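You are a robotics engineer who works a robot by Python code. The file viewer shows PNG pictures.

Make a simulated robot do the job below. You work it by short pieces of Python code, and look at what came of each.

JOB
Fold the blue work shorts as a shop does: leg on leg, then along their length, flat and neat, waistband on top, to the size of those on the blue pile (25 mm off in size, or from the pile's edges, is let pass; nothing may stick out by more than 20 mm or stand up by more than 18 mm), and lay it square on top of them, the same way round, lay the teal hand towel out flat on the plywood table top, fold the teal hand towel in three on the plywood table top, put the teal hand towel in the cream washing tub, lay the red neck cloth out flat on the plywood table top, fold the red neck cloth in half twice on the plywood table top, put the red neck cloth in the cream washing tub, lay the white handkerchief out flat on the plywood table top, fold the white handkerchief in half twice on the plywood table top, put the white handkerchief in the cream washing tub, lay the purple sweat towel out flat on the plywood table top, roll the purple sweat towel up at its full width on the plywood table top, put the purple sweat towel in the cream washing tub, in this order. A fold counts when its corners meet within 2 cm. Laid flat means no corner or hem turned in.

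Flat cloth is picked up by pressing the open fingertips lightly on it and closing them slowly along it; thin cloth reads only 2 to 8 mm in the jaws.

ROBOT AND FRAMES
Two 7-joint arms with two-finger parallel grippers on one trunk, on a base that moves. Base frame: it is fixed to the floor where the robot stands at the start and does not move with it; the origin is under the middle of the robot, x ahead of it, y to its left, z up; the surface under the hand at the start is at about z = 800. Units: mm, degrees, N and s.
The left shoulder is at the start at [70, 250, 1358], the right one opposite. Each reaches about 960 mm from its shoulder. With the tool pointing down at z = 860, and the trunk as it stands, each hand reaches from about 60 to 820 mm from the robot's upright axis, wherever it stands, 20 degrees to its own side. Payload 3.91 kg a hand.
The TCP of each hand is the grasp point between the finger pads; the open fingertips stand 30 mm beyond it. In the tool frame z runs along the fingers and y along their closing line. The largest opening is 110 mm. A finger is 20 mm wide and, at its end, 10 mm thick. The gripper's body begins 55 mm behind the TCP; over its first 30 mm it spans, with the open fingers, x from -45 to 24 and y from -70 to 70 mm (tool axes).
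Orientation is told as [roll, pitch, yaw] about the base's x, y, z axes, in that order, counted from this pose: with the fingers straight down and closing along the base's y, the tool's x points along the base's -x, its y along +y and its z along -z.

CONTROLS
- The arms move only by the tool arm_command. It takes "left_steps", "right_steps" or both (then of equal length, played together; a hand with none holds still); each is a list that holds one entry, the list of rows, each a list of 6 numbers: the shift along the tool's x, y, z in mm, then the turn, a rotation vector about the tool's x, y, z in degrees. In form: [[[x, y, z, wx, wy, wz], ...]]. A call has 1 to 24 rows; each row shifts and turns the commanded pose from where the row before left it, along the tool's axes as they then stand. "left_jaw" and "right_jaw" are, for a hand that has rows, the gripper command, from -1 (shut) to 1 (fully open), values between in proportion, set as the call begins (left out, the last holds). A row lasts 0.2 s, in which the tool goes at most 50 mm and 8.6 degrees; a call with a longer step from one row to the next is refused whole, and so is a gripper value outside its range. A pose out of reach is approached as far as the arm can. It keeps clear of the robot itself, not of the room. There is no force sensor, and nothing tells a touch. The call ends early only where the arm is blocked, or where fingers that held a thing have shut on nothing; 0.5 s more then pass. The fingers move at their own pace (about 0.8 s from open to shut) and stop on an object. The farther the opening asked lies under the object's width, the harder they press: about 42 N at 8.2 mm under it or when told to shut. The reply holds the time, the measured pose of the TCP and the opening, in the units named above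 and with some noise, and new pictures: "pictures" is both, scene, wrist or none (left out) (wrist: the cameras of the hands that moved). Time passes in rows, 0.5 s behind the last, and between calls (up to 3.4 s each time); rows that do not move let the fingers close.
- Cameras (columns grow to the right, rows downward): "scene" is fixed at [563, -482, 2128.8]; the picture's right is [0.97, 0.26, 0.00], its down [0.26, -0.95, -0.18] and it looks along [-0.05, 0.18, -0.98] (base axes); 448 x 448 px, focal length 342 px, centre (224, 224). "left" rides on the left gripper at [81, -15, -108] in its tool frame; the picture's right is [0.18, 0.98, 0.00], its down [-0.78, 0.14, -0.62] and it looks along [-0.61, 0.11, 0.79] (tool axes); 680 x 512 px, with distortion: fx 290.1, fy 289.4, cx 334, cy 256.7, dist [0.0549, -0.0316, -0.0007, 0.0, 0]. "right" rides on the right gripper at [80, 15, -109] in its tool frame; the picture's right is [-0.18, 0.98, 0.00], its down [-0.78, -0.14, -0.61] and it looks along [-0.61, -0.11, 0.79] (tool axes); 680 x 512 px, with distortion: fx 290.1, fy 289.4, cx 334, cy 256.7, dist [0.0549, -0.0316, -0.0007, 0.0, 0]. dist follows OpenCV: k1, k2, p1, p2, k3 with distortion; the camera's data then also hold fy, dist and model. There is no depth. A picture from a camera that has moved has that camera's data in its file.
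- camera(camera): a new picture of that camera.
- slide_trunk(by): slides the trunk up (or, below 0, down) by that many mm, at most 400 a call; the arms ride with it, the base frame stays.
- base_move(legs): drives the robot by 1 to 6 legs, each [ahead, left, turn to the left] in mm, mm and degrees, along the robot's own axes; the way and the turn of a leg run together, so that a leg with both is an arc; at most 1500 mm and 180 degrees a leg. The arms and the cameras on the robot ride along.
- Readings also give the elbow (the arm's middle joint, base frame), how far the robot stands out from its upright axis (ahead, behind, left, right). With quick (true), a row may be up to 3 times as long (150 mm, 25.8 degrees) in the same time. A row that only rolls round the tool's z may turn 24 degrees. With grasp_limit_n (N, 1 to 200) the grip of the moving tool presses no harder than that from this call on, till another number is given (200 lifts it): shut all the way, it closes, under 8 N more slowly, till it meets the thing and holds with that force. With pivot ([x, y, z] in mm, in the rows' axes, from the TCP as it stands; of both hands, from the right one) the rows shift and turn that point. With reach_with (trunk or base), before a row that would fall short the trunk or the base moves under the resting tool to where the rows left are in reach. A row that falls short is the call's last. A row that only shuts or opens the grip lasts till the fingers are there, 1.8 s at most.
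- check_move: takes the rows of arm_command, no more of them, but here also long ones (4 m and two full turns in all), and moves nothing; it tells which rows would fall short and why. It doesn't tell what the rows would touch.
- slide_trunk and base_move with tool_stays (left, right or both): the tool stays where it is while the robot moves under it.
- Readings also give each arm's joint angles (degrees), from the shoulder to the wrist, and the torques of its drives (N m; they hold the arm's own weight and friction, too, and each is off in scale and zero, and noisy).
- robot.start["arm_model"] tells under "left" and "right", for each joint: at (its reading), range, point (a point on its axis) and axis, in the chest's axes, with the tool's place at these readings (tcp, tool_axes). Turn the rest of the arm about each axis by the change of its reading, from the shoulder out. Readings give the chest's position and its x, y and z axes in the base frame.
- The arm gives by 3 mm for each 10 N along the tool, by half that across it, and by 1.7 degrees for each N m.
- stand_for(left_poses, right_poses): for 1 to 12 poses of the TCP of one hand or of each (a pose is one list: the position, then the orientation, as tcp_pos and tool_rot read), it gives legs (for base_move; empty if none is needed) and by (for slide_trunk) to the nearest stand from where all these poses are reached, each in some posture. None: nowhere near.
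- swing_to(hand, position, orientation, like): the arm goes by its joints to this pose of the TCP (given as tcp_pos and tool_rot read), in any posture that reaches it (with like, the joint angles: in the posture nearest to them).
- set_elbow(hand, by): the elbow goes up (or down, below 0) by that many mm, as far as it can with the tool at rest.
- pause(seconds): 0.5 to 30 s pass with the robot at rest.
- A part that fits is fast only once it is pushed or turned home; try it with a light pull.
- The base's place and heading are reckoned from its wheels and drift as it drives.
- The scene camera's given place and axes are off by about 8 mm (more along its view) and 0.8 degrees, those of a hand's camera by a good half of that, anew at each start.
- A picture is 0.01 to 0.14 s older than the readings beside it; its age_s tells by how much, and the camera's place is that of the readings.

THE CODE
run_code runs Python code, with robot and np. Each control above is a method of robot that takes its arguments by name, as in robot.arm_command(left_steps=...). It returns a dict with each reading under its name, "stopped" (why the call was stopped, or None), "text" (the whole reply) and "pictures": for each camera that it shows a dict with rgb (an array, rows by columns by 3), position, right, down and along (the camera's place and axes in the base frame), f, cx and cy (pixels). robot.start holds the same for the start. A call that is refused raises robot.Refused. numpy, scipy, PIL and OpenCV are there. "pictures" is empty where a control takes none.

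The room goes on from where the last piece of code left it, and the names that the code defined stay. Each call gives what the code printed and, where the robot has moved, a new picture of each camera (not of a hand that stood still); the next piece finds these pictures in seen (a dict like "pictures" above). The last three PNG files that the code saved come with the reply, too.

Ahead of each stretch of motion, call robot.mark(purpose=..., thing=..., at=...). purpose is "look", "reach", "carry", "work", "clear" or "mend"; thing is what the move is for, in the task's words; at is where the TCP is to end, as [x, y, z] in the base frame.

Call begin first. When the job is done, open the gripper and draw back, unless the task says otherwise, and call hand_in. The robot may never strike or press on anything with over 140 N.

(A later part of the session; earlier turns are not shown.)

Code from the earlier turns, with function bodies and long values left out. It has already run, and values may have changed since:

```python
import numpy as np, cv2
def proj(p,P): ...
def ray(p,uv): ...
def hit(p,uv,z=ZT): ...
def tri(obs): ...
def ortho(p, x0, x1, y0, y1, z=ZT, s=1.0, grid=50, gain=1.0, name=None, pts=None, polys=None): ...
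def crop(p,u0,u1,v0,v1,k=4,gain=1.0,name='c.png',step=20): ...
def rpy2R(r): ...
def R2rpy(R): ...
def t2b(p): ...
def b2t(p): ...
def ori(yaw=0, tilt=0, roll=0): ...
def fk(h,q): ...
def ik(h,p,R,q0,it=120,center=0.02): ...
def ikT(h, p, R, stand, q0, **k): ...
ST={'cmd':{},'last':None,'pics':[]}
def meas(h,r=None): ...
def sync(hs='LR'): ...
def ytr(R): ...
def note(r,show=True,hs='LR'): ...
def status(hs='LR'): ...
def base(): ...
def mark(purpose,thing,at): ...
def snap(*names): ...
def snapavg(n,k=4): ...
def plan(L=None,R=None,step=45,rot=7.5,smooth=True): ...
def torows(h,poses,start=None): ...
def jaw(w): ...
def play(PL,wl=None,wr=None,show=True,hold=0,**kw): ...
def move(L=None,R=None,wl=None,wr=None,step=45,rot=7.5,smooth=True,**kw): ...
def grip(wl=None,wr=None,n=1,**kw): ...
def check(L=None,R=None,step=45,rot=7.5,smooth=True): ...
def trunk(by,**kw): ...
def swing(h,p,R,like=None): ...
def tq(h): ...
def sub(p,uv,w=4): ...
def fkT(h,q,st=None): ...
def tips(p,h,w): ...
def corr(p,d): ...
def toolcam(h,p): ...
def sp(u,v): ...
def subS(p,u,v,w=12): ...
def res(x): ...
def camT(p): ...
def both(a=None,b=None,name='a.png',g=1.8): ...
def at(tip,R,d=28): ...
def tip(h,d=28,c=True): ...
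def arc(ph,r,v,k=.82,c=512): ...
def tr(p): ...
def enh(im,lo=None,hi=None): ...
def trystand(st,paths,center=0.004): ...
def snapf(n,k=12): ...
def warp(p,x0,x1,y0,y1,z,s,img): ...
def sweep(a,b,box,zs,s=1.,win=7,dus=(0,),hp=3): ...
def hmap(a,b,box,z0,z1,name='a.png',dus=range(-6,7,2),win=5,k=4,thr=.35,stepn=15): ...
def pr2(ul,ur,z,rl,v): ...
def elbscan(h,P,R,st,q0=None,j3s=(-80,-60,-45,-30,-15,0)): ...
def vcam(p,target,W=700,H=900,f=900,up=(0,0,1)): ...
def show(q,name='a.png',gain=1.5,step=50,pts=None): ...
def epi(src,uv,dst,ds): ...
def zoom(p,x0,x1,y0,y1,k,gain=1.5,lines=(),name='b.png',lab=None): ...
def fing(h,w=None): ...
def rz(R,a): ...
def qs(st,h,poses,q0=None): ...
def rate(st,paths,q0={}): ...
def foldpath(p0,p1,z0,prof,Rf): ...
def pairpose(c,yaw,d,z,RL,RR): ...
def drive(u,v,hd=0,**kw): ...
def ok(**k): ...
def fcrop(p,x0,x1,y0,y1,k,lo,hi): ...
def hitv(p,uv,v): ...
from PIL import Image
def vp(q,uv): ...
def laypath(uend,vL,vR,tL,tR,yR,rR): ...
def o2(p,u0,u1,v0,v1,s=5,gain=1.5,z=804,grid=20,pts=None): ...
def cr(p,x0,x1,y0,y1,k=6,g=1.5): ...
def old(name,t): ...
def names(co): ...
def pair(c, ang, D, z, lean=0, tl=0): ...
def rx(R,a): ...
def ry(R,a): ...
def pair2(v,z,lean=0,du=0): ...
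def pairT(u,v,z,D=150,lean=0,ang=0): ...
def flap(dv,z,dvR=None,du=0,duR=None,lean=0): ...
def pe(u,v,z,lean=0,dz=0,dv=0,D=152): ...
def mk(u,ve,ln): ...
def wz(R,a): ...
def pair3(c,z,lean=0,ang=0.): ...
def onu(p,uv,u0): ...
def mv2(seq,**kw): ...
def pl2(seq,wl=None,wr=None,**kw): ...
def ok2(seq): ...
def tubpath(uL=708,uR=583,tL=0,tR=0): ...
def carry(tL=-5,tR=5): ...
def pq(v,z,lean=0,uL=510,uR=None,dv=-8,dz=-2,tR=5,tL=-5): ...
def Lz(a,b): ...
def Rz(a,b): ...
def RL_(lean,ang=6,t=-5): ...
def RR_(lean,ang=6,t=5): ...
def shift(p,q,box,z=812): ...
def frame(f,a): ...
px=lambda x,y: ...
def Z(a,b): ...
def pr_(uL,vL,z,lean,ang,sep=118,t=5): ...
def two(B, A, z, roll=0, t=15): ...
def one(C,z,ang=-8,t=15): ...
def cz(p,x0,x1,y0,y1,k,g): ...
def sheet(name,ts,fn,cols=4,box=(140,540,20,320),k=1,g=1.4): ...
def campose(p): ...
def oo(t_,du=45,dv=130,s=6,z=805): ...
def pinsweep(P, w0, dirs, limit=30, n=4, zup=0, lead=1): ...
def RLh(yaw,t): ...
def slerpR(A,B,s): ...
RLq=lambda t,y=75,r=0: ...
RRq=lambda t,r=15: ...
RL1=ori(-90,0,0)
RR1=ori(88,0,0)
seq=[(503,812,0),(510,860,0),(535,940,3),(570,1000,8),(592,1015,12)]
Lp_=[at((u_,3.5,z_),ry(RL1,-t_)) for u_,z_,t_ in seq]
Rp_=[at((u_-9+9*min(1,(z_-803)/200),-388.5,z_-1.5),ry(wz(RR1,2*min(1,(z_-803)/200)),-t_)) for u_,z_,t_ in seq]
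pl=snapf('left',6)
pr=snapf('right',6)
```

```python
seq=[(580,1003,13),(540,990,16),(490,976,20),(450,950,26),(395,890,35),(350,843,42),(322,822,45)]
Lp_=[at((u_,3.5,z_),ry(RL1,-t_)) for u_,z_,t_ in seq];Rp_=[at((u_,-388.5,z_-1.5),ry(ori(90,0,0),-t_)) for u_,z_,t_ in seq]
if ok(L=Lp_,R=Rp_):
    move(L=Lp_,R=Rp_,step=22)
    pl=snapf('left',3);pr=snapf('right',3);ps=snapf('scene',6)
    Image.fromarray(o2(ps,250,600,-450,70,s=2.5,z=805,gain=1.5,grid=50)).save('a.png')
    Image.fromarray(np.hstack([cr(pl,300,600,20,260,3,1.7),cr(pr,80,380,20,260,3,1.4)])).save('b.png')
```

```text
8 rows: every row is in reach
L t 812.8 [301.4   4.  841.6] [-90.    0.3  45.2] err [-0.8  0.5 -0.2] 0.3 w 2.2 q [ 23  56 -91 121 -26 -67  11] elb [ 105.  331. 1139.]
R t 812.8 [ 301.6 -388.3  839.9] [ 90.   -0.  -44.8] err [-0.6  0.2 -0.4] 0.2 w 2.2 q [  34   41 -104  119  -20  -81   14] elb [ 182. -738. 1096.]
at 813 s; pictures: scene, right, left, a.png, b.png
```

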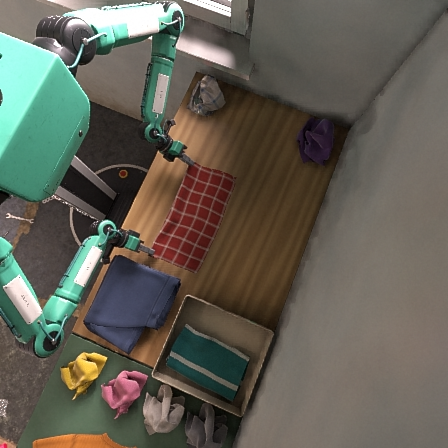

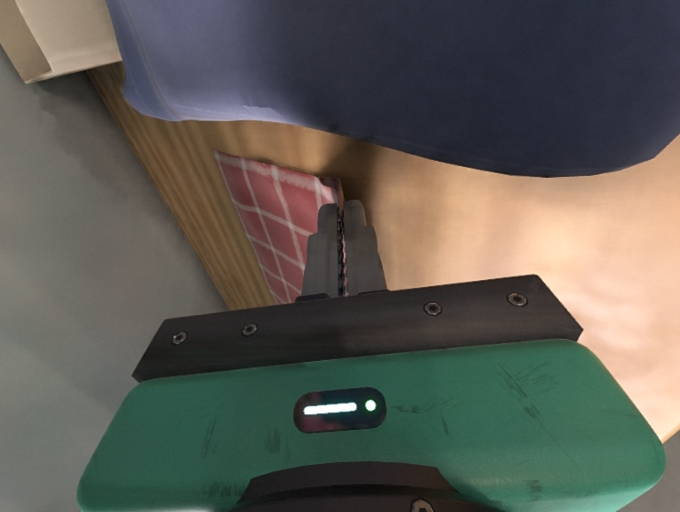

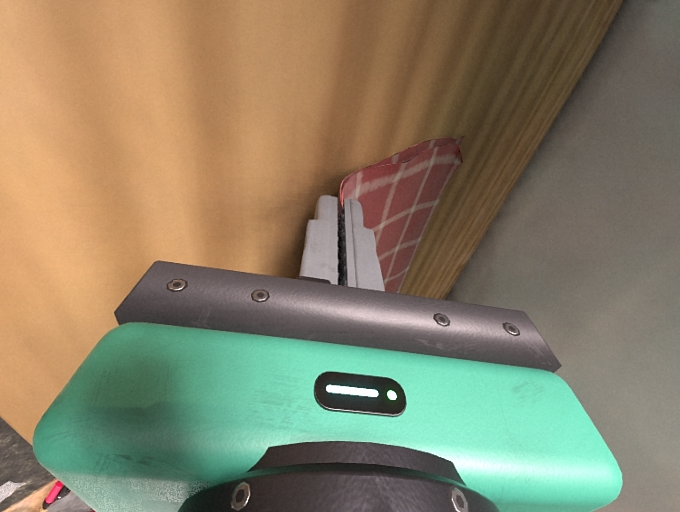

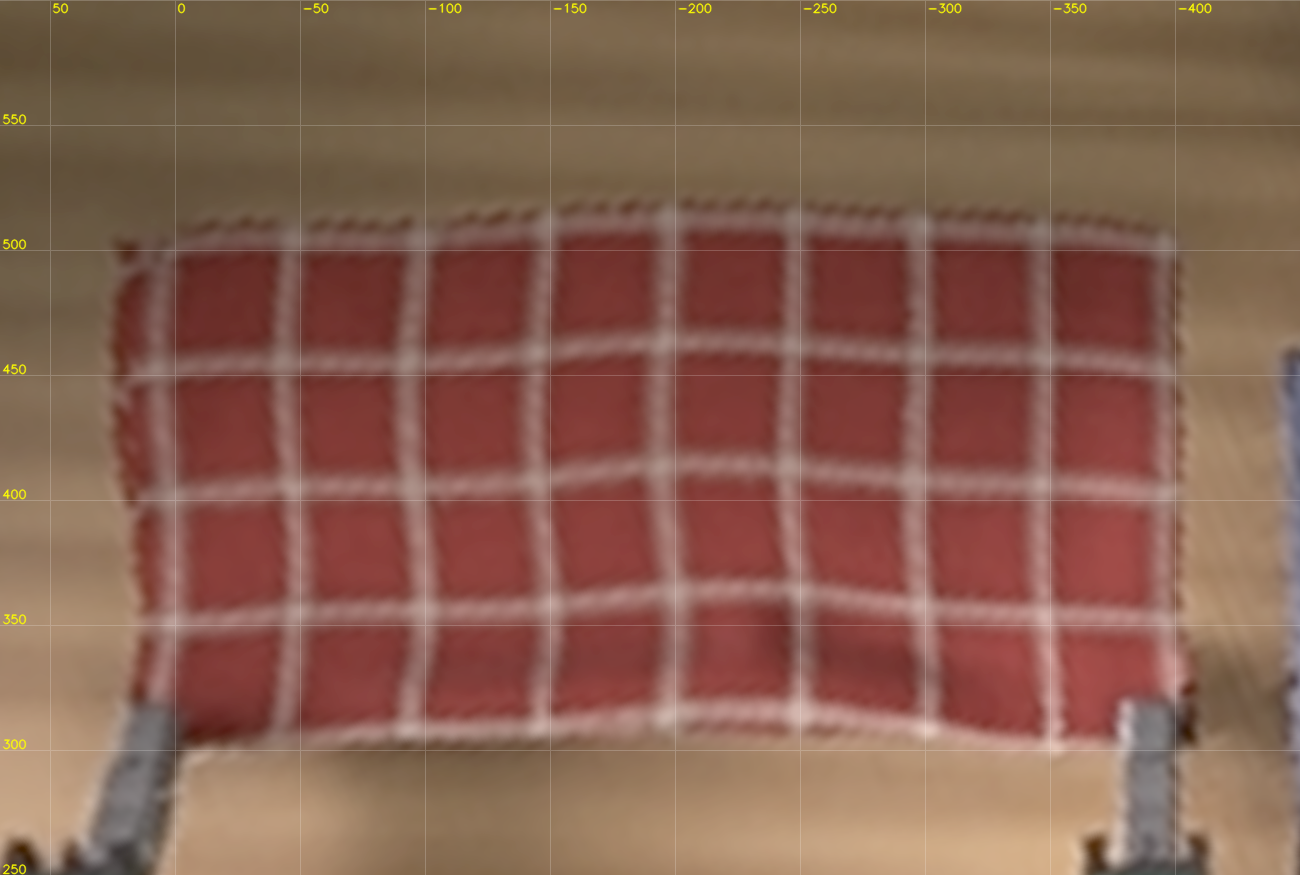

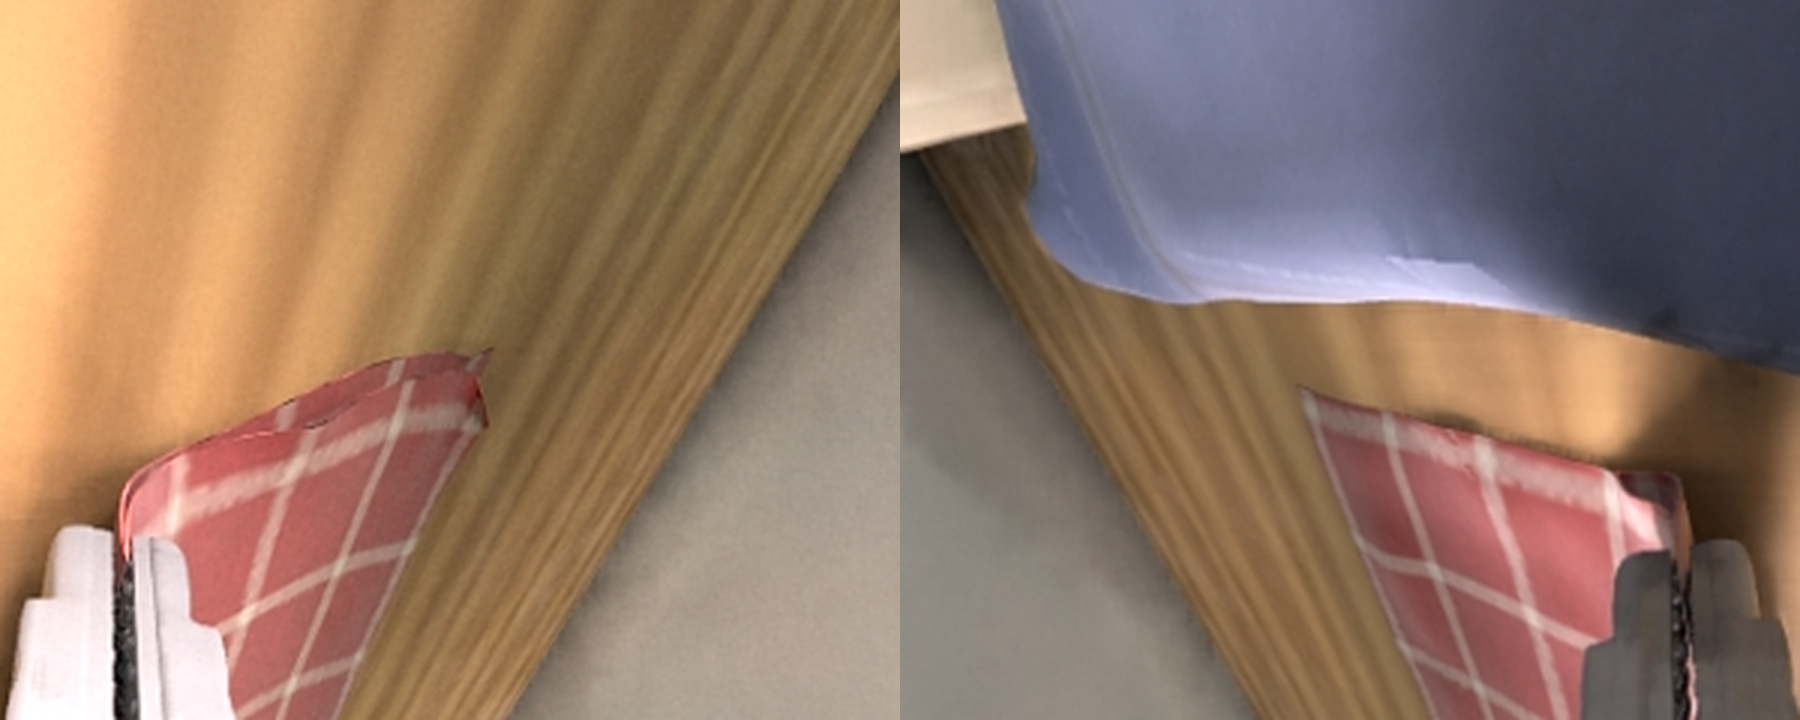

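```python
tl_=tip('L');tr_=tip('R');RL=ST['cmd']['L'][1];RR=ST['cmd']['R'][1]
P_={'L':[at(tl_+d,RL) for d in ([-2,0,0],[-12,0,4],[-28,0,18])],'R':[at(tr_+d,RR) for d in ([-2,0,0],[-12,0,4],[-28,0,18])]}
Lp_=[at((330,-10,885),ry(ori(-105,0,0),-28)),at((430,-90,905),ry(ori(-145,0,0),-12)),at((505,-190,890),RL_(0,0,0))]
Rp_=[at((300,-375,880),ry(ori(75,0,0),-32)),at((310,-300,895),ry(ori(40,0,0),-18)),at((322,-195,880),RR_(0,0,8))]
if ok(L=P_['L']+Lp_,R=P_['R']+Rp_):
    mark('clear','red neck cloth',P_['L'][-1][0])
    play(P_,20,20,grasp_limit_n=200)
    mark('reach','red neck cloth',(500,-190,835))
    move(L=Lp_,R=Rp_,wl=48,wr=48,rot=8.4)
    pl=snapf('left',8);pr=snapf('right',8)
    a=o2(pl,440,550,-430,50,s=4,z=805,gain=1.7);b=o2(pr,270,380,-430,50,s=4,z=807,gain=1.3)
    Image.fromarray(np.vstack([a,b])).save('a.png')
```

```text
16 rows: every row is in reach
L t 814.5 [273.8   4.1 859.6] [-90.    0.3  45.1] err [-0.4  0.6 -0.2] 0.3 w 20.2 q [ 21  58 -92 126 -28 -70  11] elb [  92.  340. 1146.]
R t 814.5 [ 275.2 -388.6  858.5] [ 89.8   0.3 -45.2] err [ 1.  -0.1  0.2] 0.3 w 20.2 q [  33   42 -106  124  -23  -86   14] elb [ 175. -743. 1096.]
L t 818.0 [ 504.6 -189.2  918.2] [-180.     0.1    0.2] err [-0.4  0.8  0.2] 0.2 w 48.0 q [  66   22  -94   88   68  -76 -110] elb [ 359.  140. 1205.]
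R t 818.0 [ 318.5 -194.6  907.1] [-0.1  8.1  0. ] err [ 0.4  0.4 -0.6] 0.1 w 48.0 q [  21    8  -65  109   16 -106   69] elb [ 166. -529.  992.]
at 818 s; pictures: scene, right, left, a.png
```

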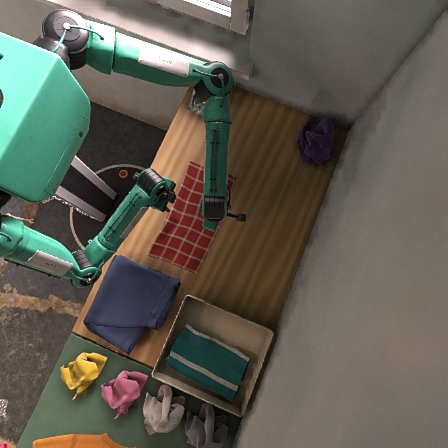

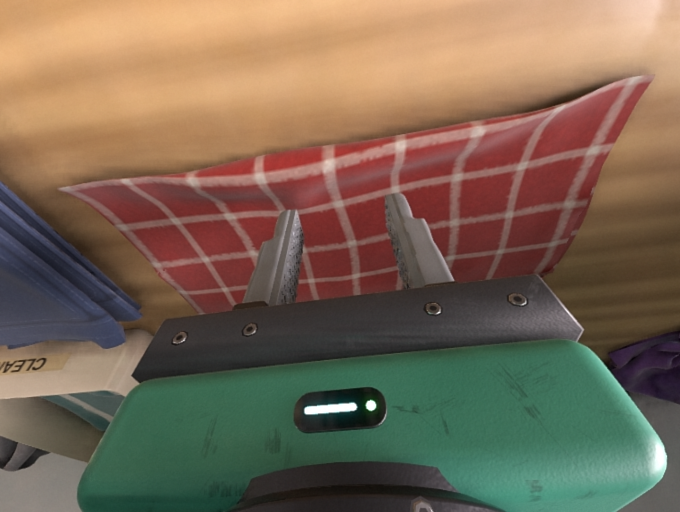

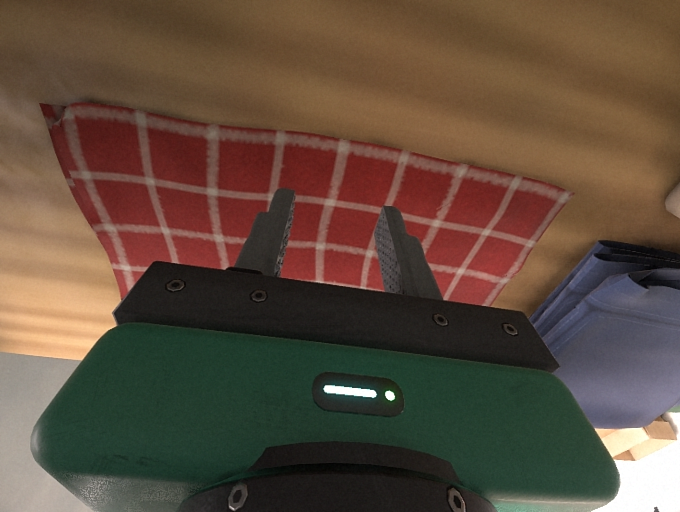

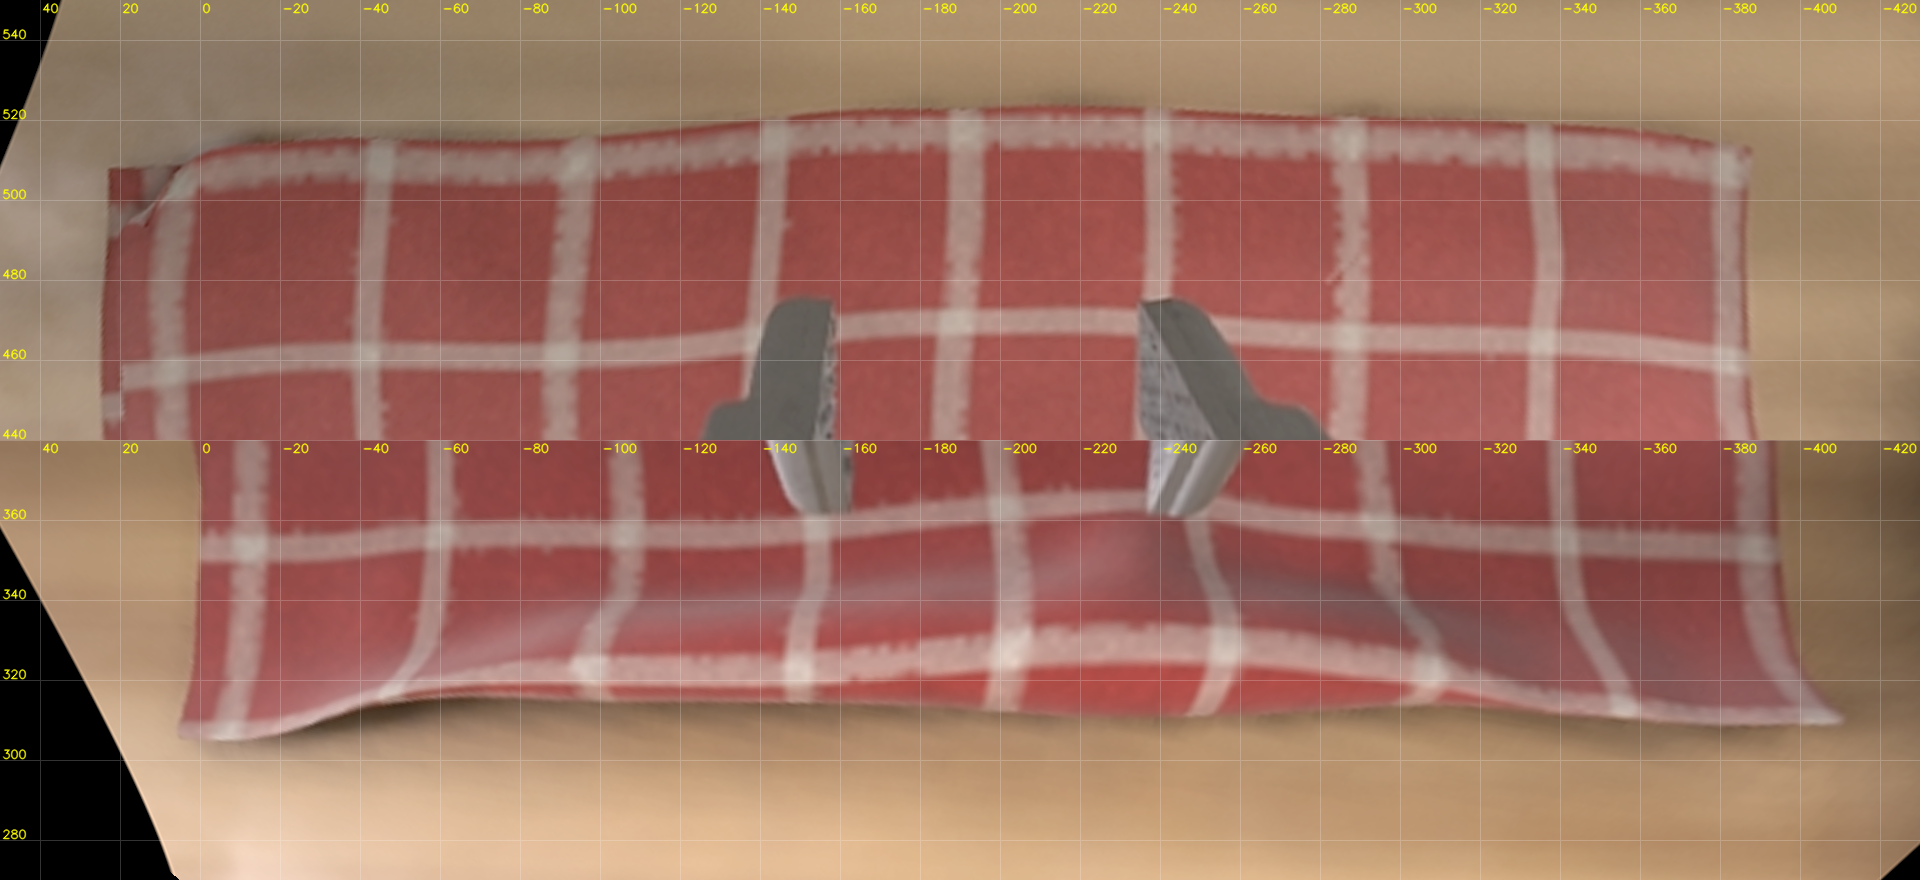

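```python
RR2=RR_(0,0,8)
Rp_=[at((339,-200,840),RR2),at((338,-200,811.5),RR2),at((328,-200,811),RR2),at((317,-200,811),RR2)]
Lp_=[at((505,-186,865),RL_(0,0,0))]*4
if ok(R=Rp_,L=Lp_):
    mark('work','red neck cloth',Rp_[-1][0])
    move(R=Rp_[:2],L=[at((505,-186,875),RL_(0,0,0)),at((505,-186,860),RL_(0,0,0))],wr=60,step=25)
    move(R=Rp_[2:],step=6)
    pl=snapf('left',8);pr=snapf('right',8)
    a=o2(pl,450,550,-430,50,s=4,z=805,gain=1.7);b=o2(pr,270,380,-430,50,s=4,z=807,gain=1.3)
    Image.fromarray(np.vstack([a,b])).save('a.png')
```

```text
3 rows: every row is in reach
L t 819.1 [ 504.8 -186.1  888.2] [180.   -0.    0.2] err [-0.2 -0.1  0.2] 0.2 w 48.0 q [  64   21  -96   85   66  -74 -112] elb [ 354.  135. 1192.]
R t 819.1 [ 334.8 -199.9  838.7] [-0.1  8.  -0.1] err [ 0.7  0.1 -0.5] 0.2 w 60.2 q [ 20  10 -66 100  15 -96  67] elb [ 159. -539.  991.]
R t 820.3 [ 314.2 -199.3  838.3] [-0.1  8.   0. ] err [ 1.1  0.7 -0.4] 0.1 w 60.2 q [ 19  10 -67 102  14 -96  68] elb [ 147. -542.  987.]
at 820 s; pictures: scene, right, left, a.png
```

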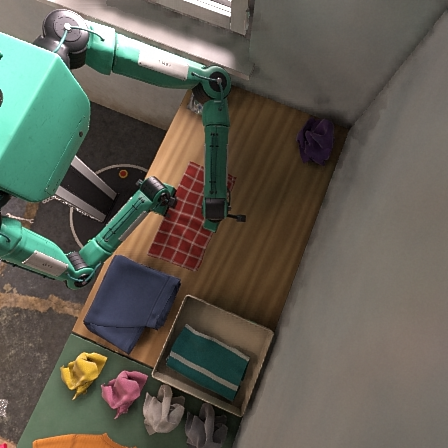

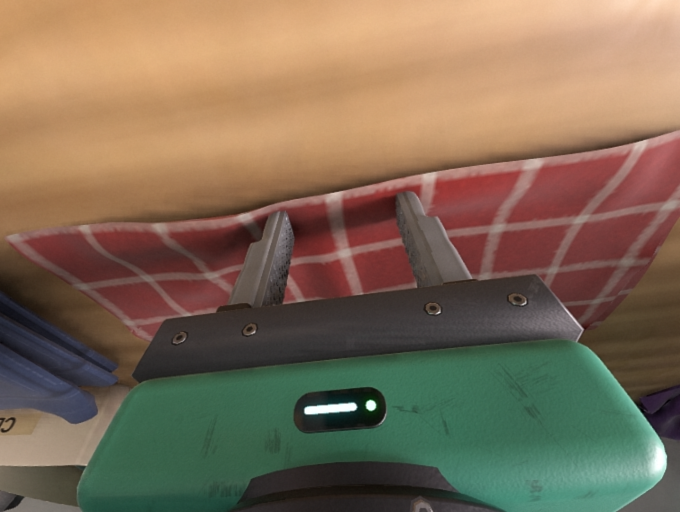

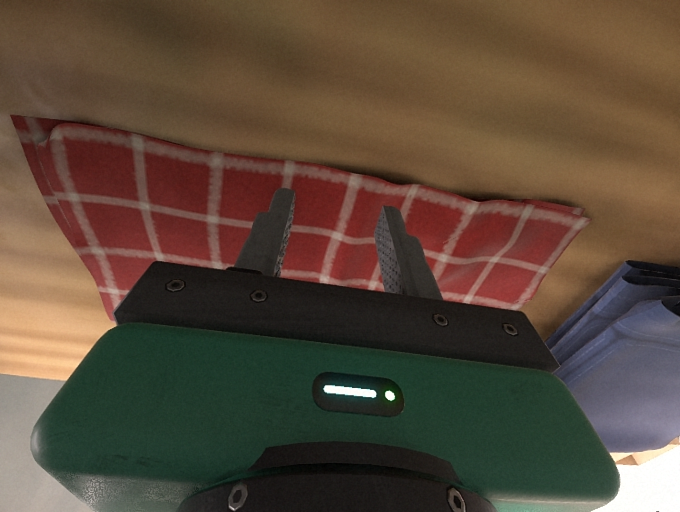

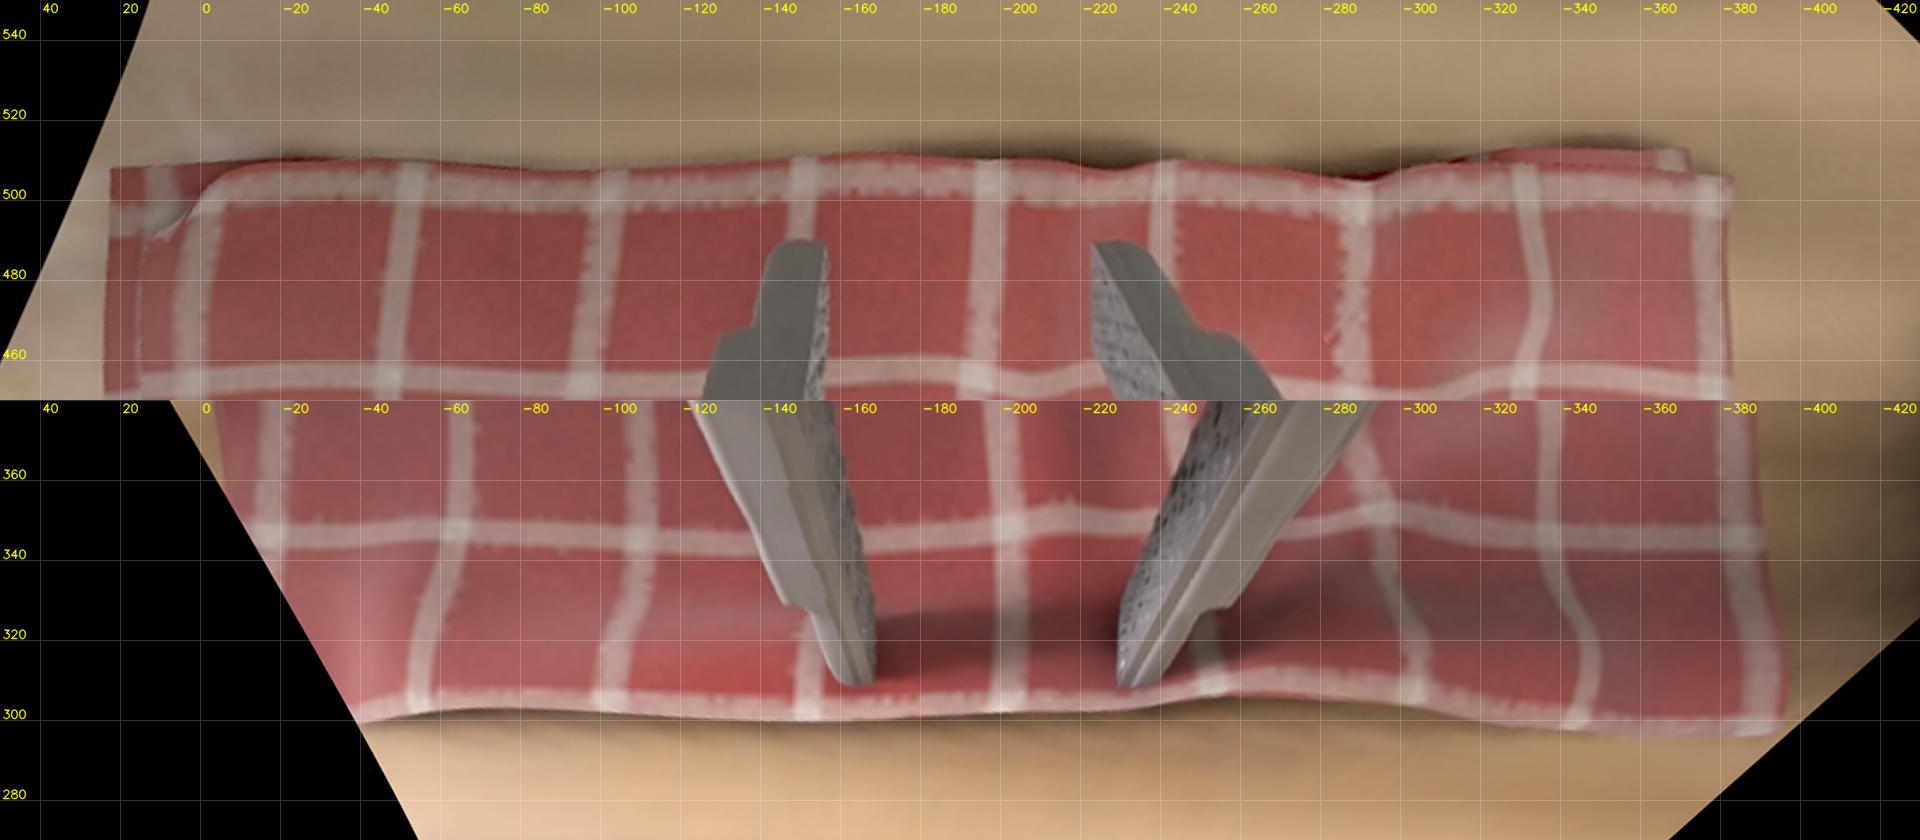

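```python
p818=old('left',818)
Image.fromarray(np.vstack([np.hstack([cr(p818,30,100,85,145,12,2.6),cr(pl,5,75,100,160,12,2.6)]),np.hstack([cr(old('left',813),420,490,115,175,12,2.0),cr(pl,540,610,185,245,12,2.4)])])).save('a.png')
```

```text
at 820 s; pictures: a.png
```

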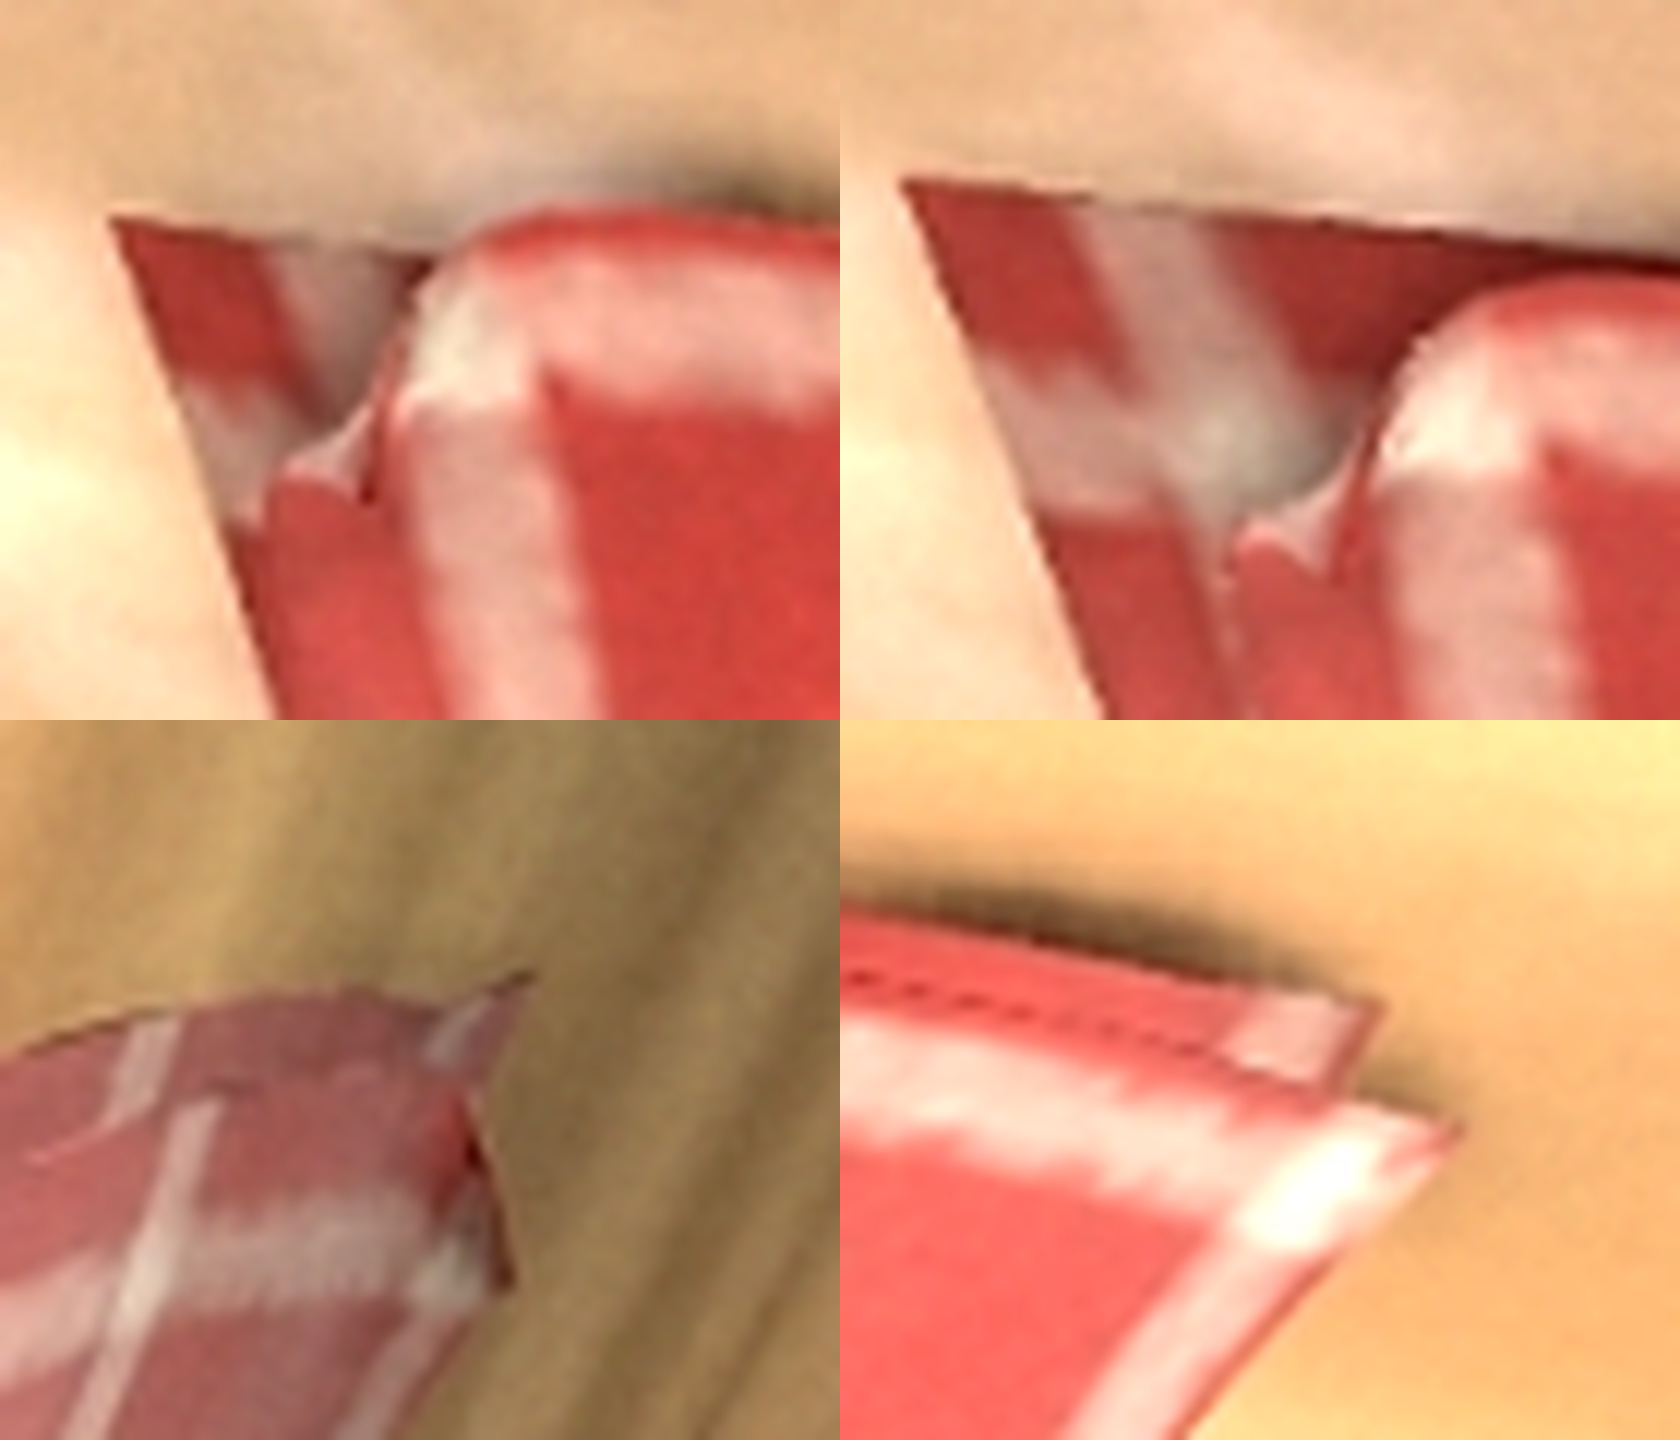

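```python
RL2=RL_(0,0,0)
mark('reach','red neck cloth',(492,-188,830))
move(L=[at((492,-188,816),RL2)],wl=56,step=22)
pl=snapf('left',4)
Image.fromarray(o2(pl,460,530,-260,-120,s=8,z=806,gain=1.7)).save('a.png')
```

```text
L t 821.5 [ 491.7 -187.4  843.7] [-179.9    0.1    0.2] err [-0.3  0.6 -0.3] 0.2 w 56.0 q [  61   20  -98   82   64  -70 -111] elb [ 346.  127. 1171.]
at 821 s; pictures: scene, left, a.png
```

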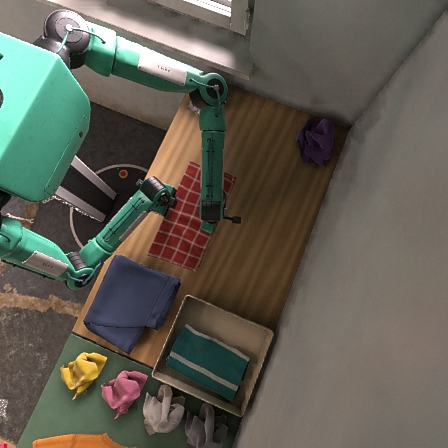

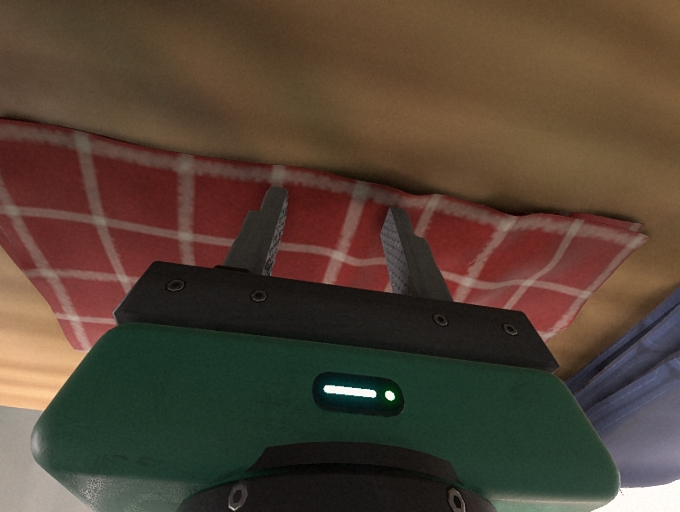

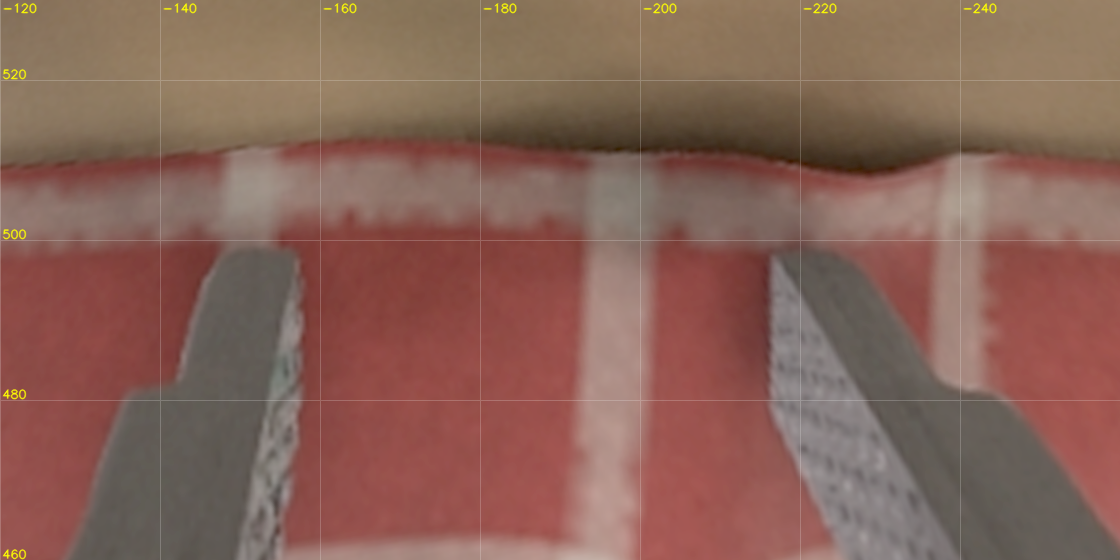

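```python
mark('work','red neck cloth',(492,-188,830))
move(L=[at((492,-188.8,802),RL2)],R=[at((317,-200,801.5),RR2)],step=7)
grip(wl=0,wr=0,grasp_limit_n=30)
pl=snapf('left',4);pr=snapf('right',4)
a=o2(pl,450,550,-430,50,s=4,z=805,gain=1.7);b=o2(pr,270,380,-430,50,s=4,z=807,gain=1.3)
Image.fromarray(np.vstack([a,b])).save('a.png')
```

```text
L t 822.3 [ 492.2 -188.4  834.4] [180.   -0.1   0. ] err [0.2 0.4 4.4] 0.1 w 56.3 q [  60   19  -98   80   64  -69 -112] elb [ 345.  122. 1167.]
R t 822.3 [ 313.6 -199.1  832. ] [-0.   8.2 -0.2] err [0.5 0.9 2.8] 0.3 w 60.2 q [ 19  10 -67 101  13 -96  68] elb [ 146. -541.  986.]
L t 825.2 [ 492.8 -189.2  834.5] [179.9  -0.    0.1] err [ 0.8 -0.4  4.5] 0.1 w 12.8 q [  60   19  -98   80   64  -69 -112] elb [ 346.  121. 1166.]
R t 825.2 [ 313.9 -199.1  832. ] [0.1 8.4 0.1] err [0.8 0.9 2.8] 0.4 w 1.9 q [ 18  10 -67 101  13 -95  68] elb [ 146. -541.  985.]
at 825 s; pictures: scene, right, left, a.png
```

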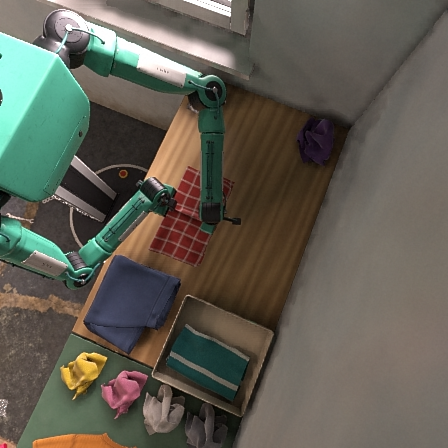

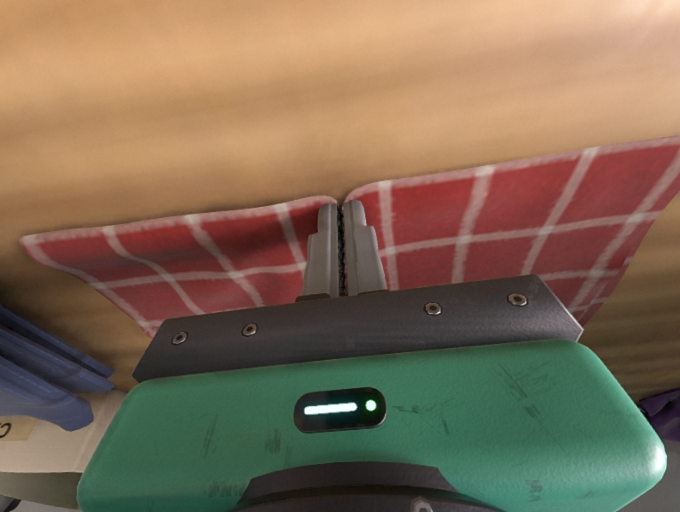

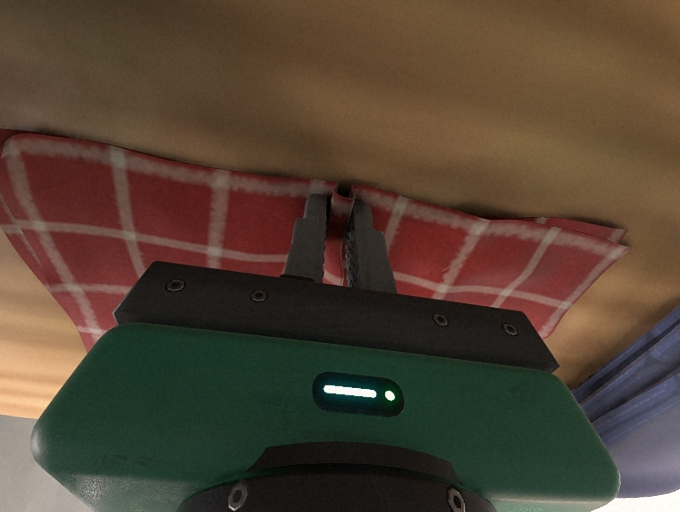

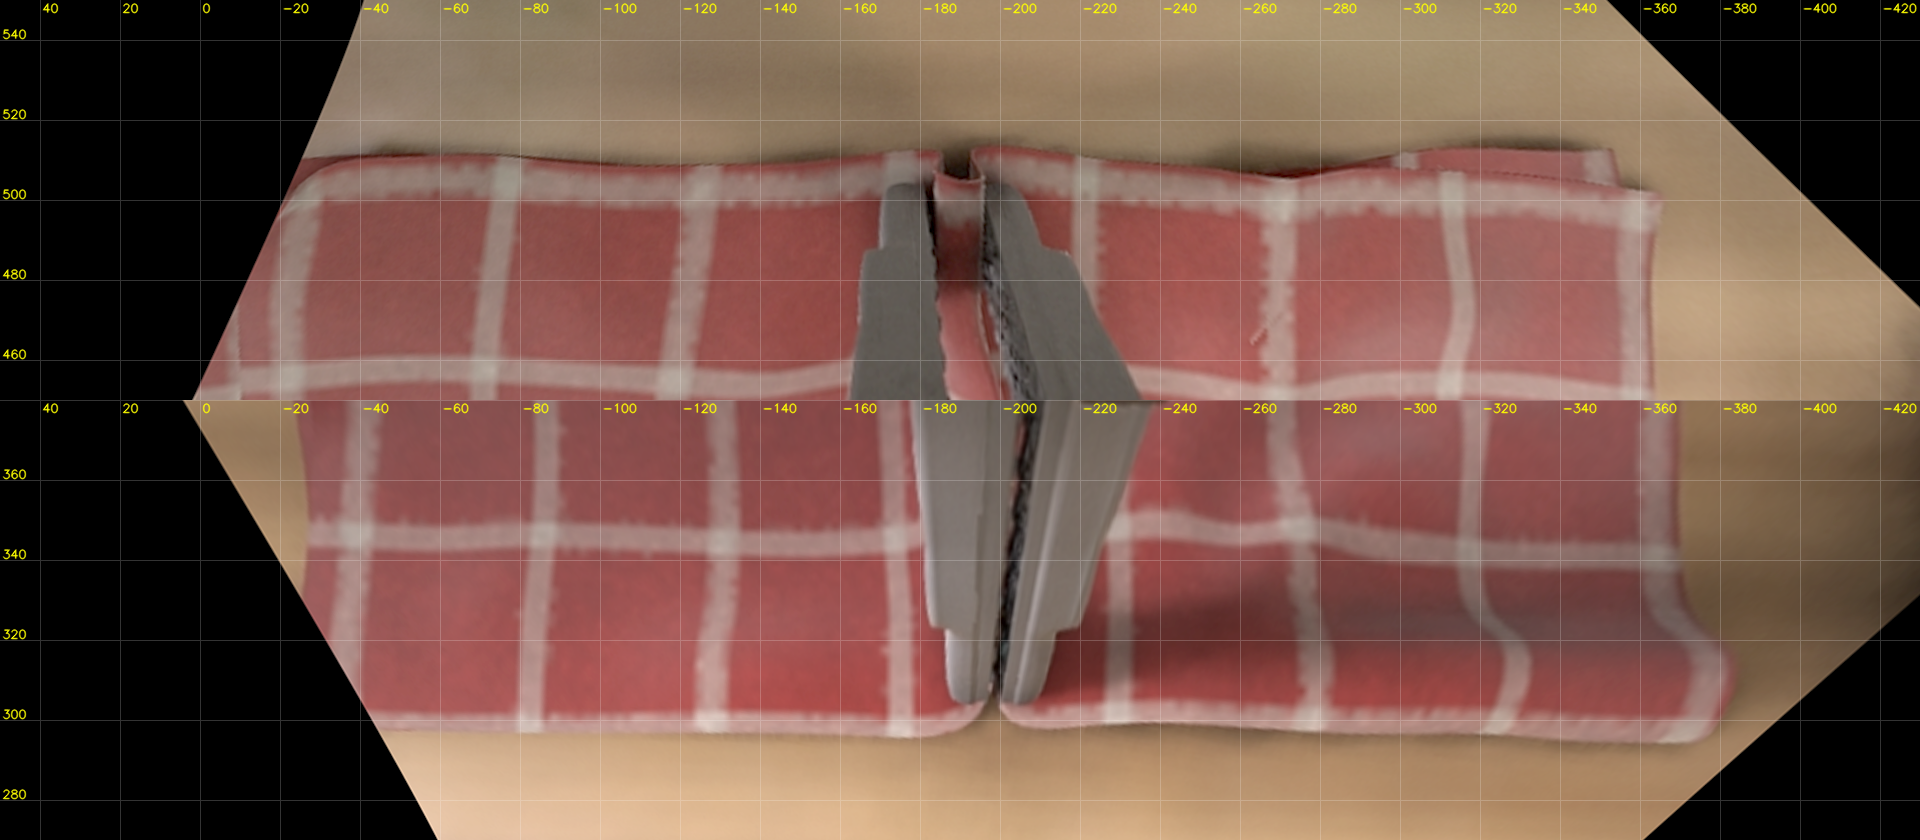

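```python
play({'L':[at((492,-188.8,804.3),RL2)]},0,None,hold=2,grasp_limit_n=42)
pl=snapf('left',4)
Image.fromarray(o2(pl,450,550,-430,50,s=4,z=805,gain=1.7)).save('a.png')
def pp2(v,z,lean,uL=492,t=8,dv=-11,sep=176): return at((uL,v,z),RL_(lean,0,0)),at((uL-sep,v+dv,z-1),RR_(lean,0,t))
seq=[(-188.8,830,0,492),(-188,900,0,497),(-185,985,4,503),(-140,1015,10,508),(-15,1013,18,508)]
P_=[pp2(*s_) for s_ in seq]
print(ok(L=[p[0] for p in P_],R=[p[1] for p in P_]))
seq2=[(-30,1000,18),(-70,987,20),(-120,972,23),(-158,946,27),(-210,888,33),(-252,843,38),(-272,826,40),(-292,822,40)]
P2_=[pp2(*s_,uL=508) for s_ in seq2]
rate((-58,-239,0,1359),{'L':[p[0] for p in P_+P2_],'R':[p[1] for p in P_+P2_]})
```

```text
L t 826.1 [ 492.7 -189.2  834.5] [179.9  -0.2   0. ] err [ 0.7 -0.4  2.2] 0.2 w 11.2 q [  60   19  -98   80   63  -69 -112] elb [ 346.  122. 1166.]
8 rows: every row is in reach
True
(-58, -239, 0, 1359)  | L e17 j2 -23..36 j4 23..100 j6 99 j7 -121..-103 elb v-163..232 u305..401 z1151 | R e0 j2 -1..45 j4 103..118 j6 103 j7 63..103 elb v-761..-454 u157..362 z998
at 826 s; pictures: scene, a.png
```

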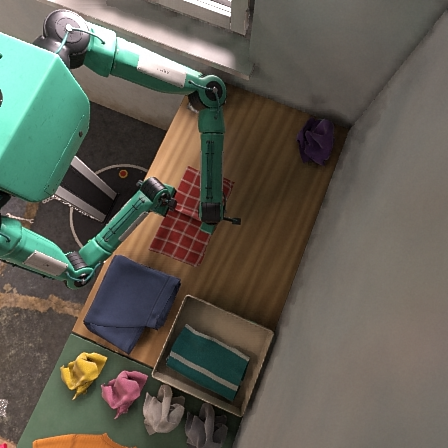

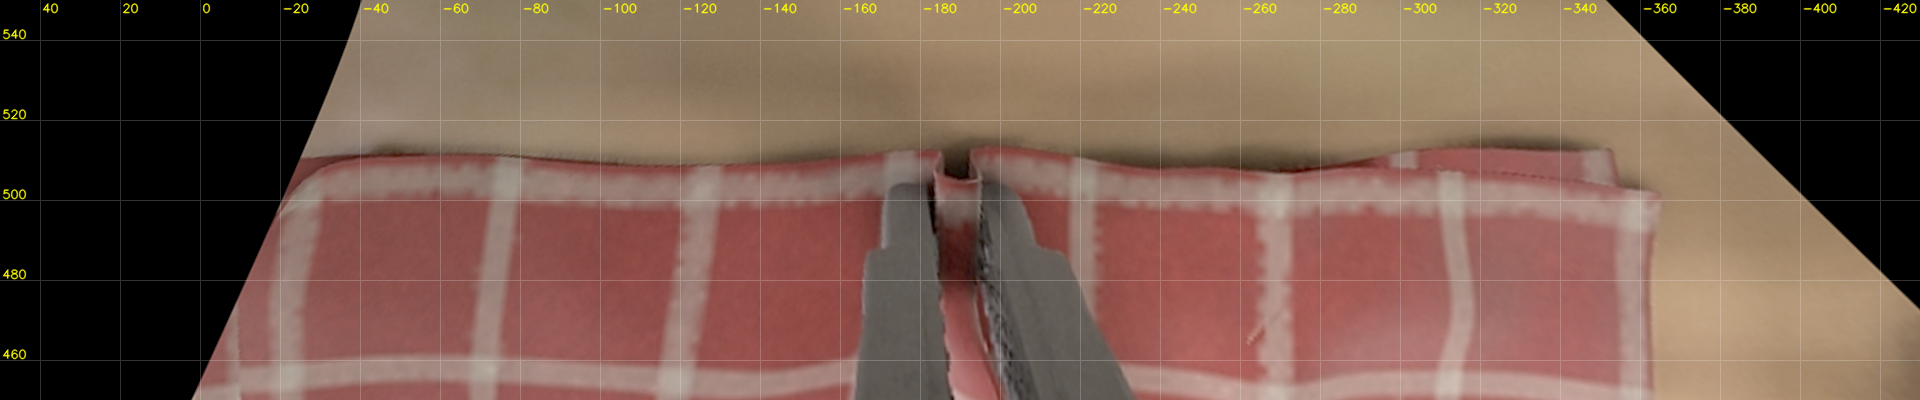

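```python
play({'L':[at((492,-188.8,805.6),RL2)]},0,None,hold=2,grasp_limit_n=200)
pl=snapf('left',4)
Image.fromarray(o2(pl,450,550,-430,50,s=4,z=805,gain=1.7)).save('a.png')
```

```text
L t 826.8 [ 492.3 -188.9  834.7] [179.9  -0.1   0. ] err [ 0.3 -0.1  1.1] 0.1 w 11.2 q [  60   19  -98   80   63  -69 -112] elb [ 345.  122. 1166.]
at 827 s; pictures: scene, a.png
```

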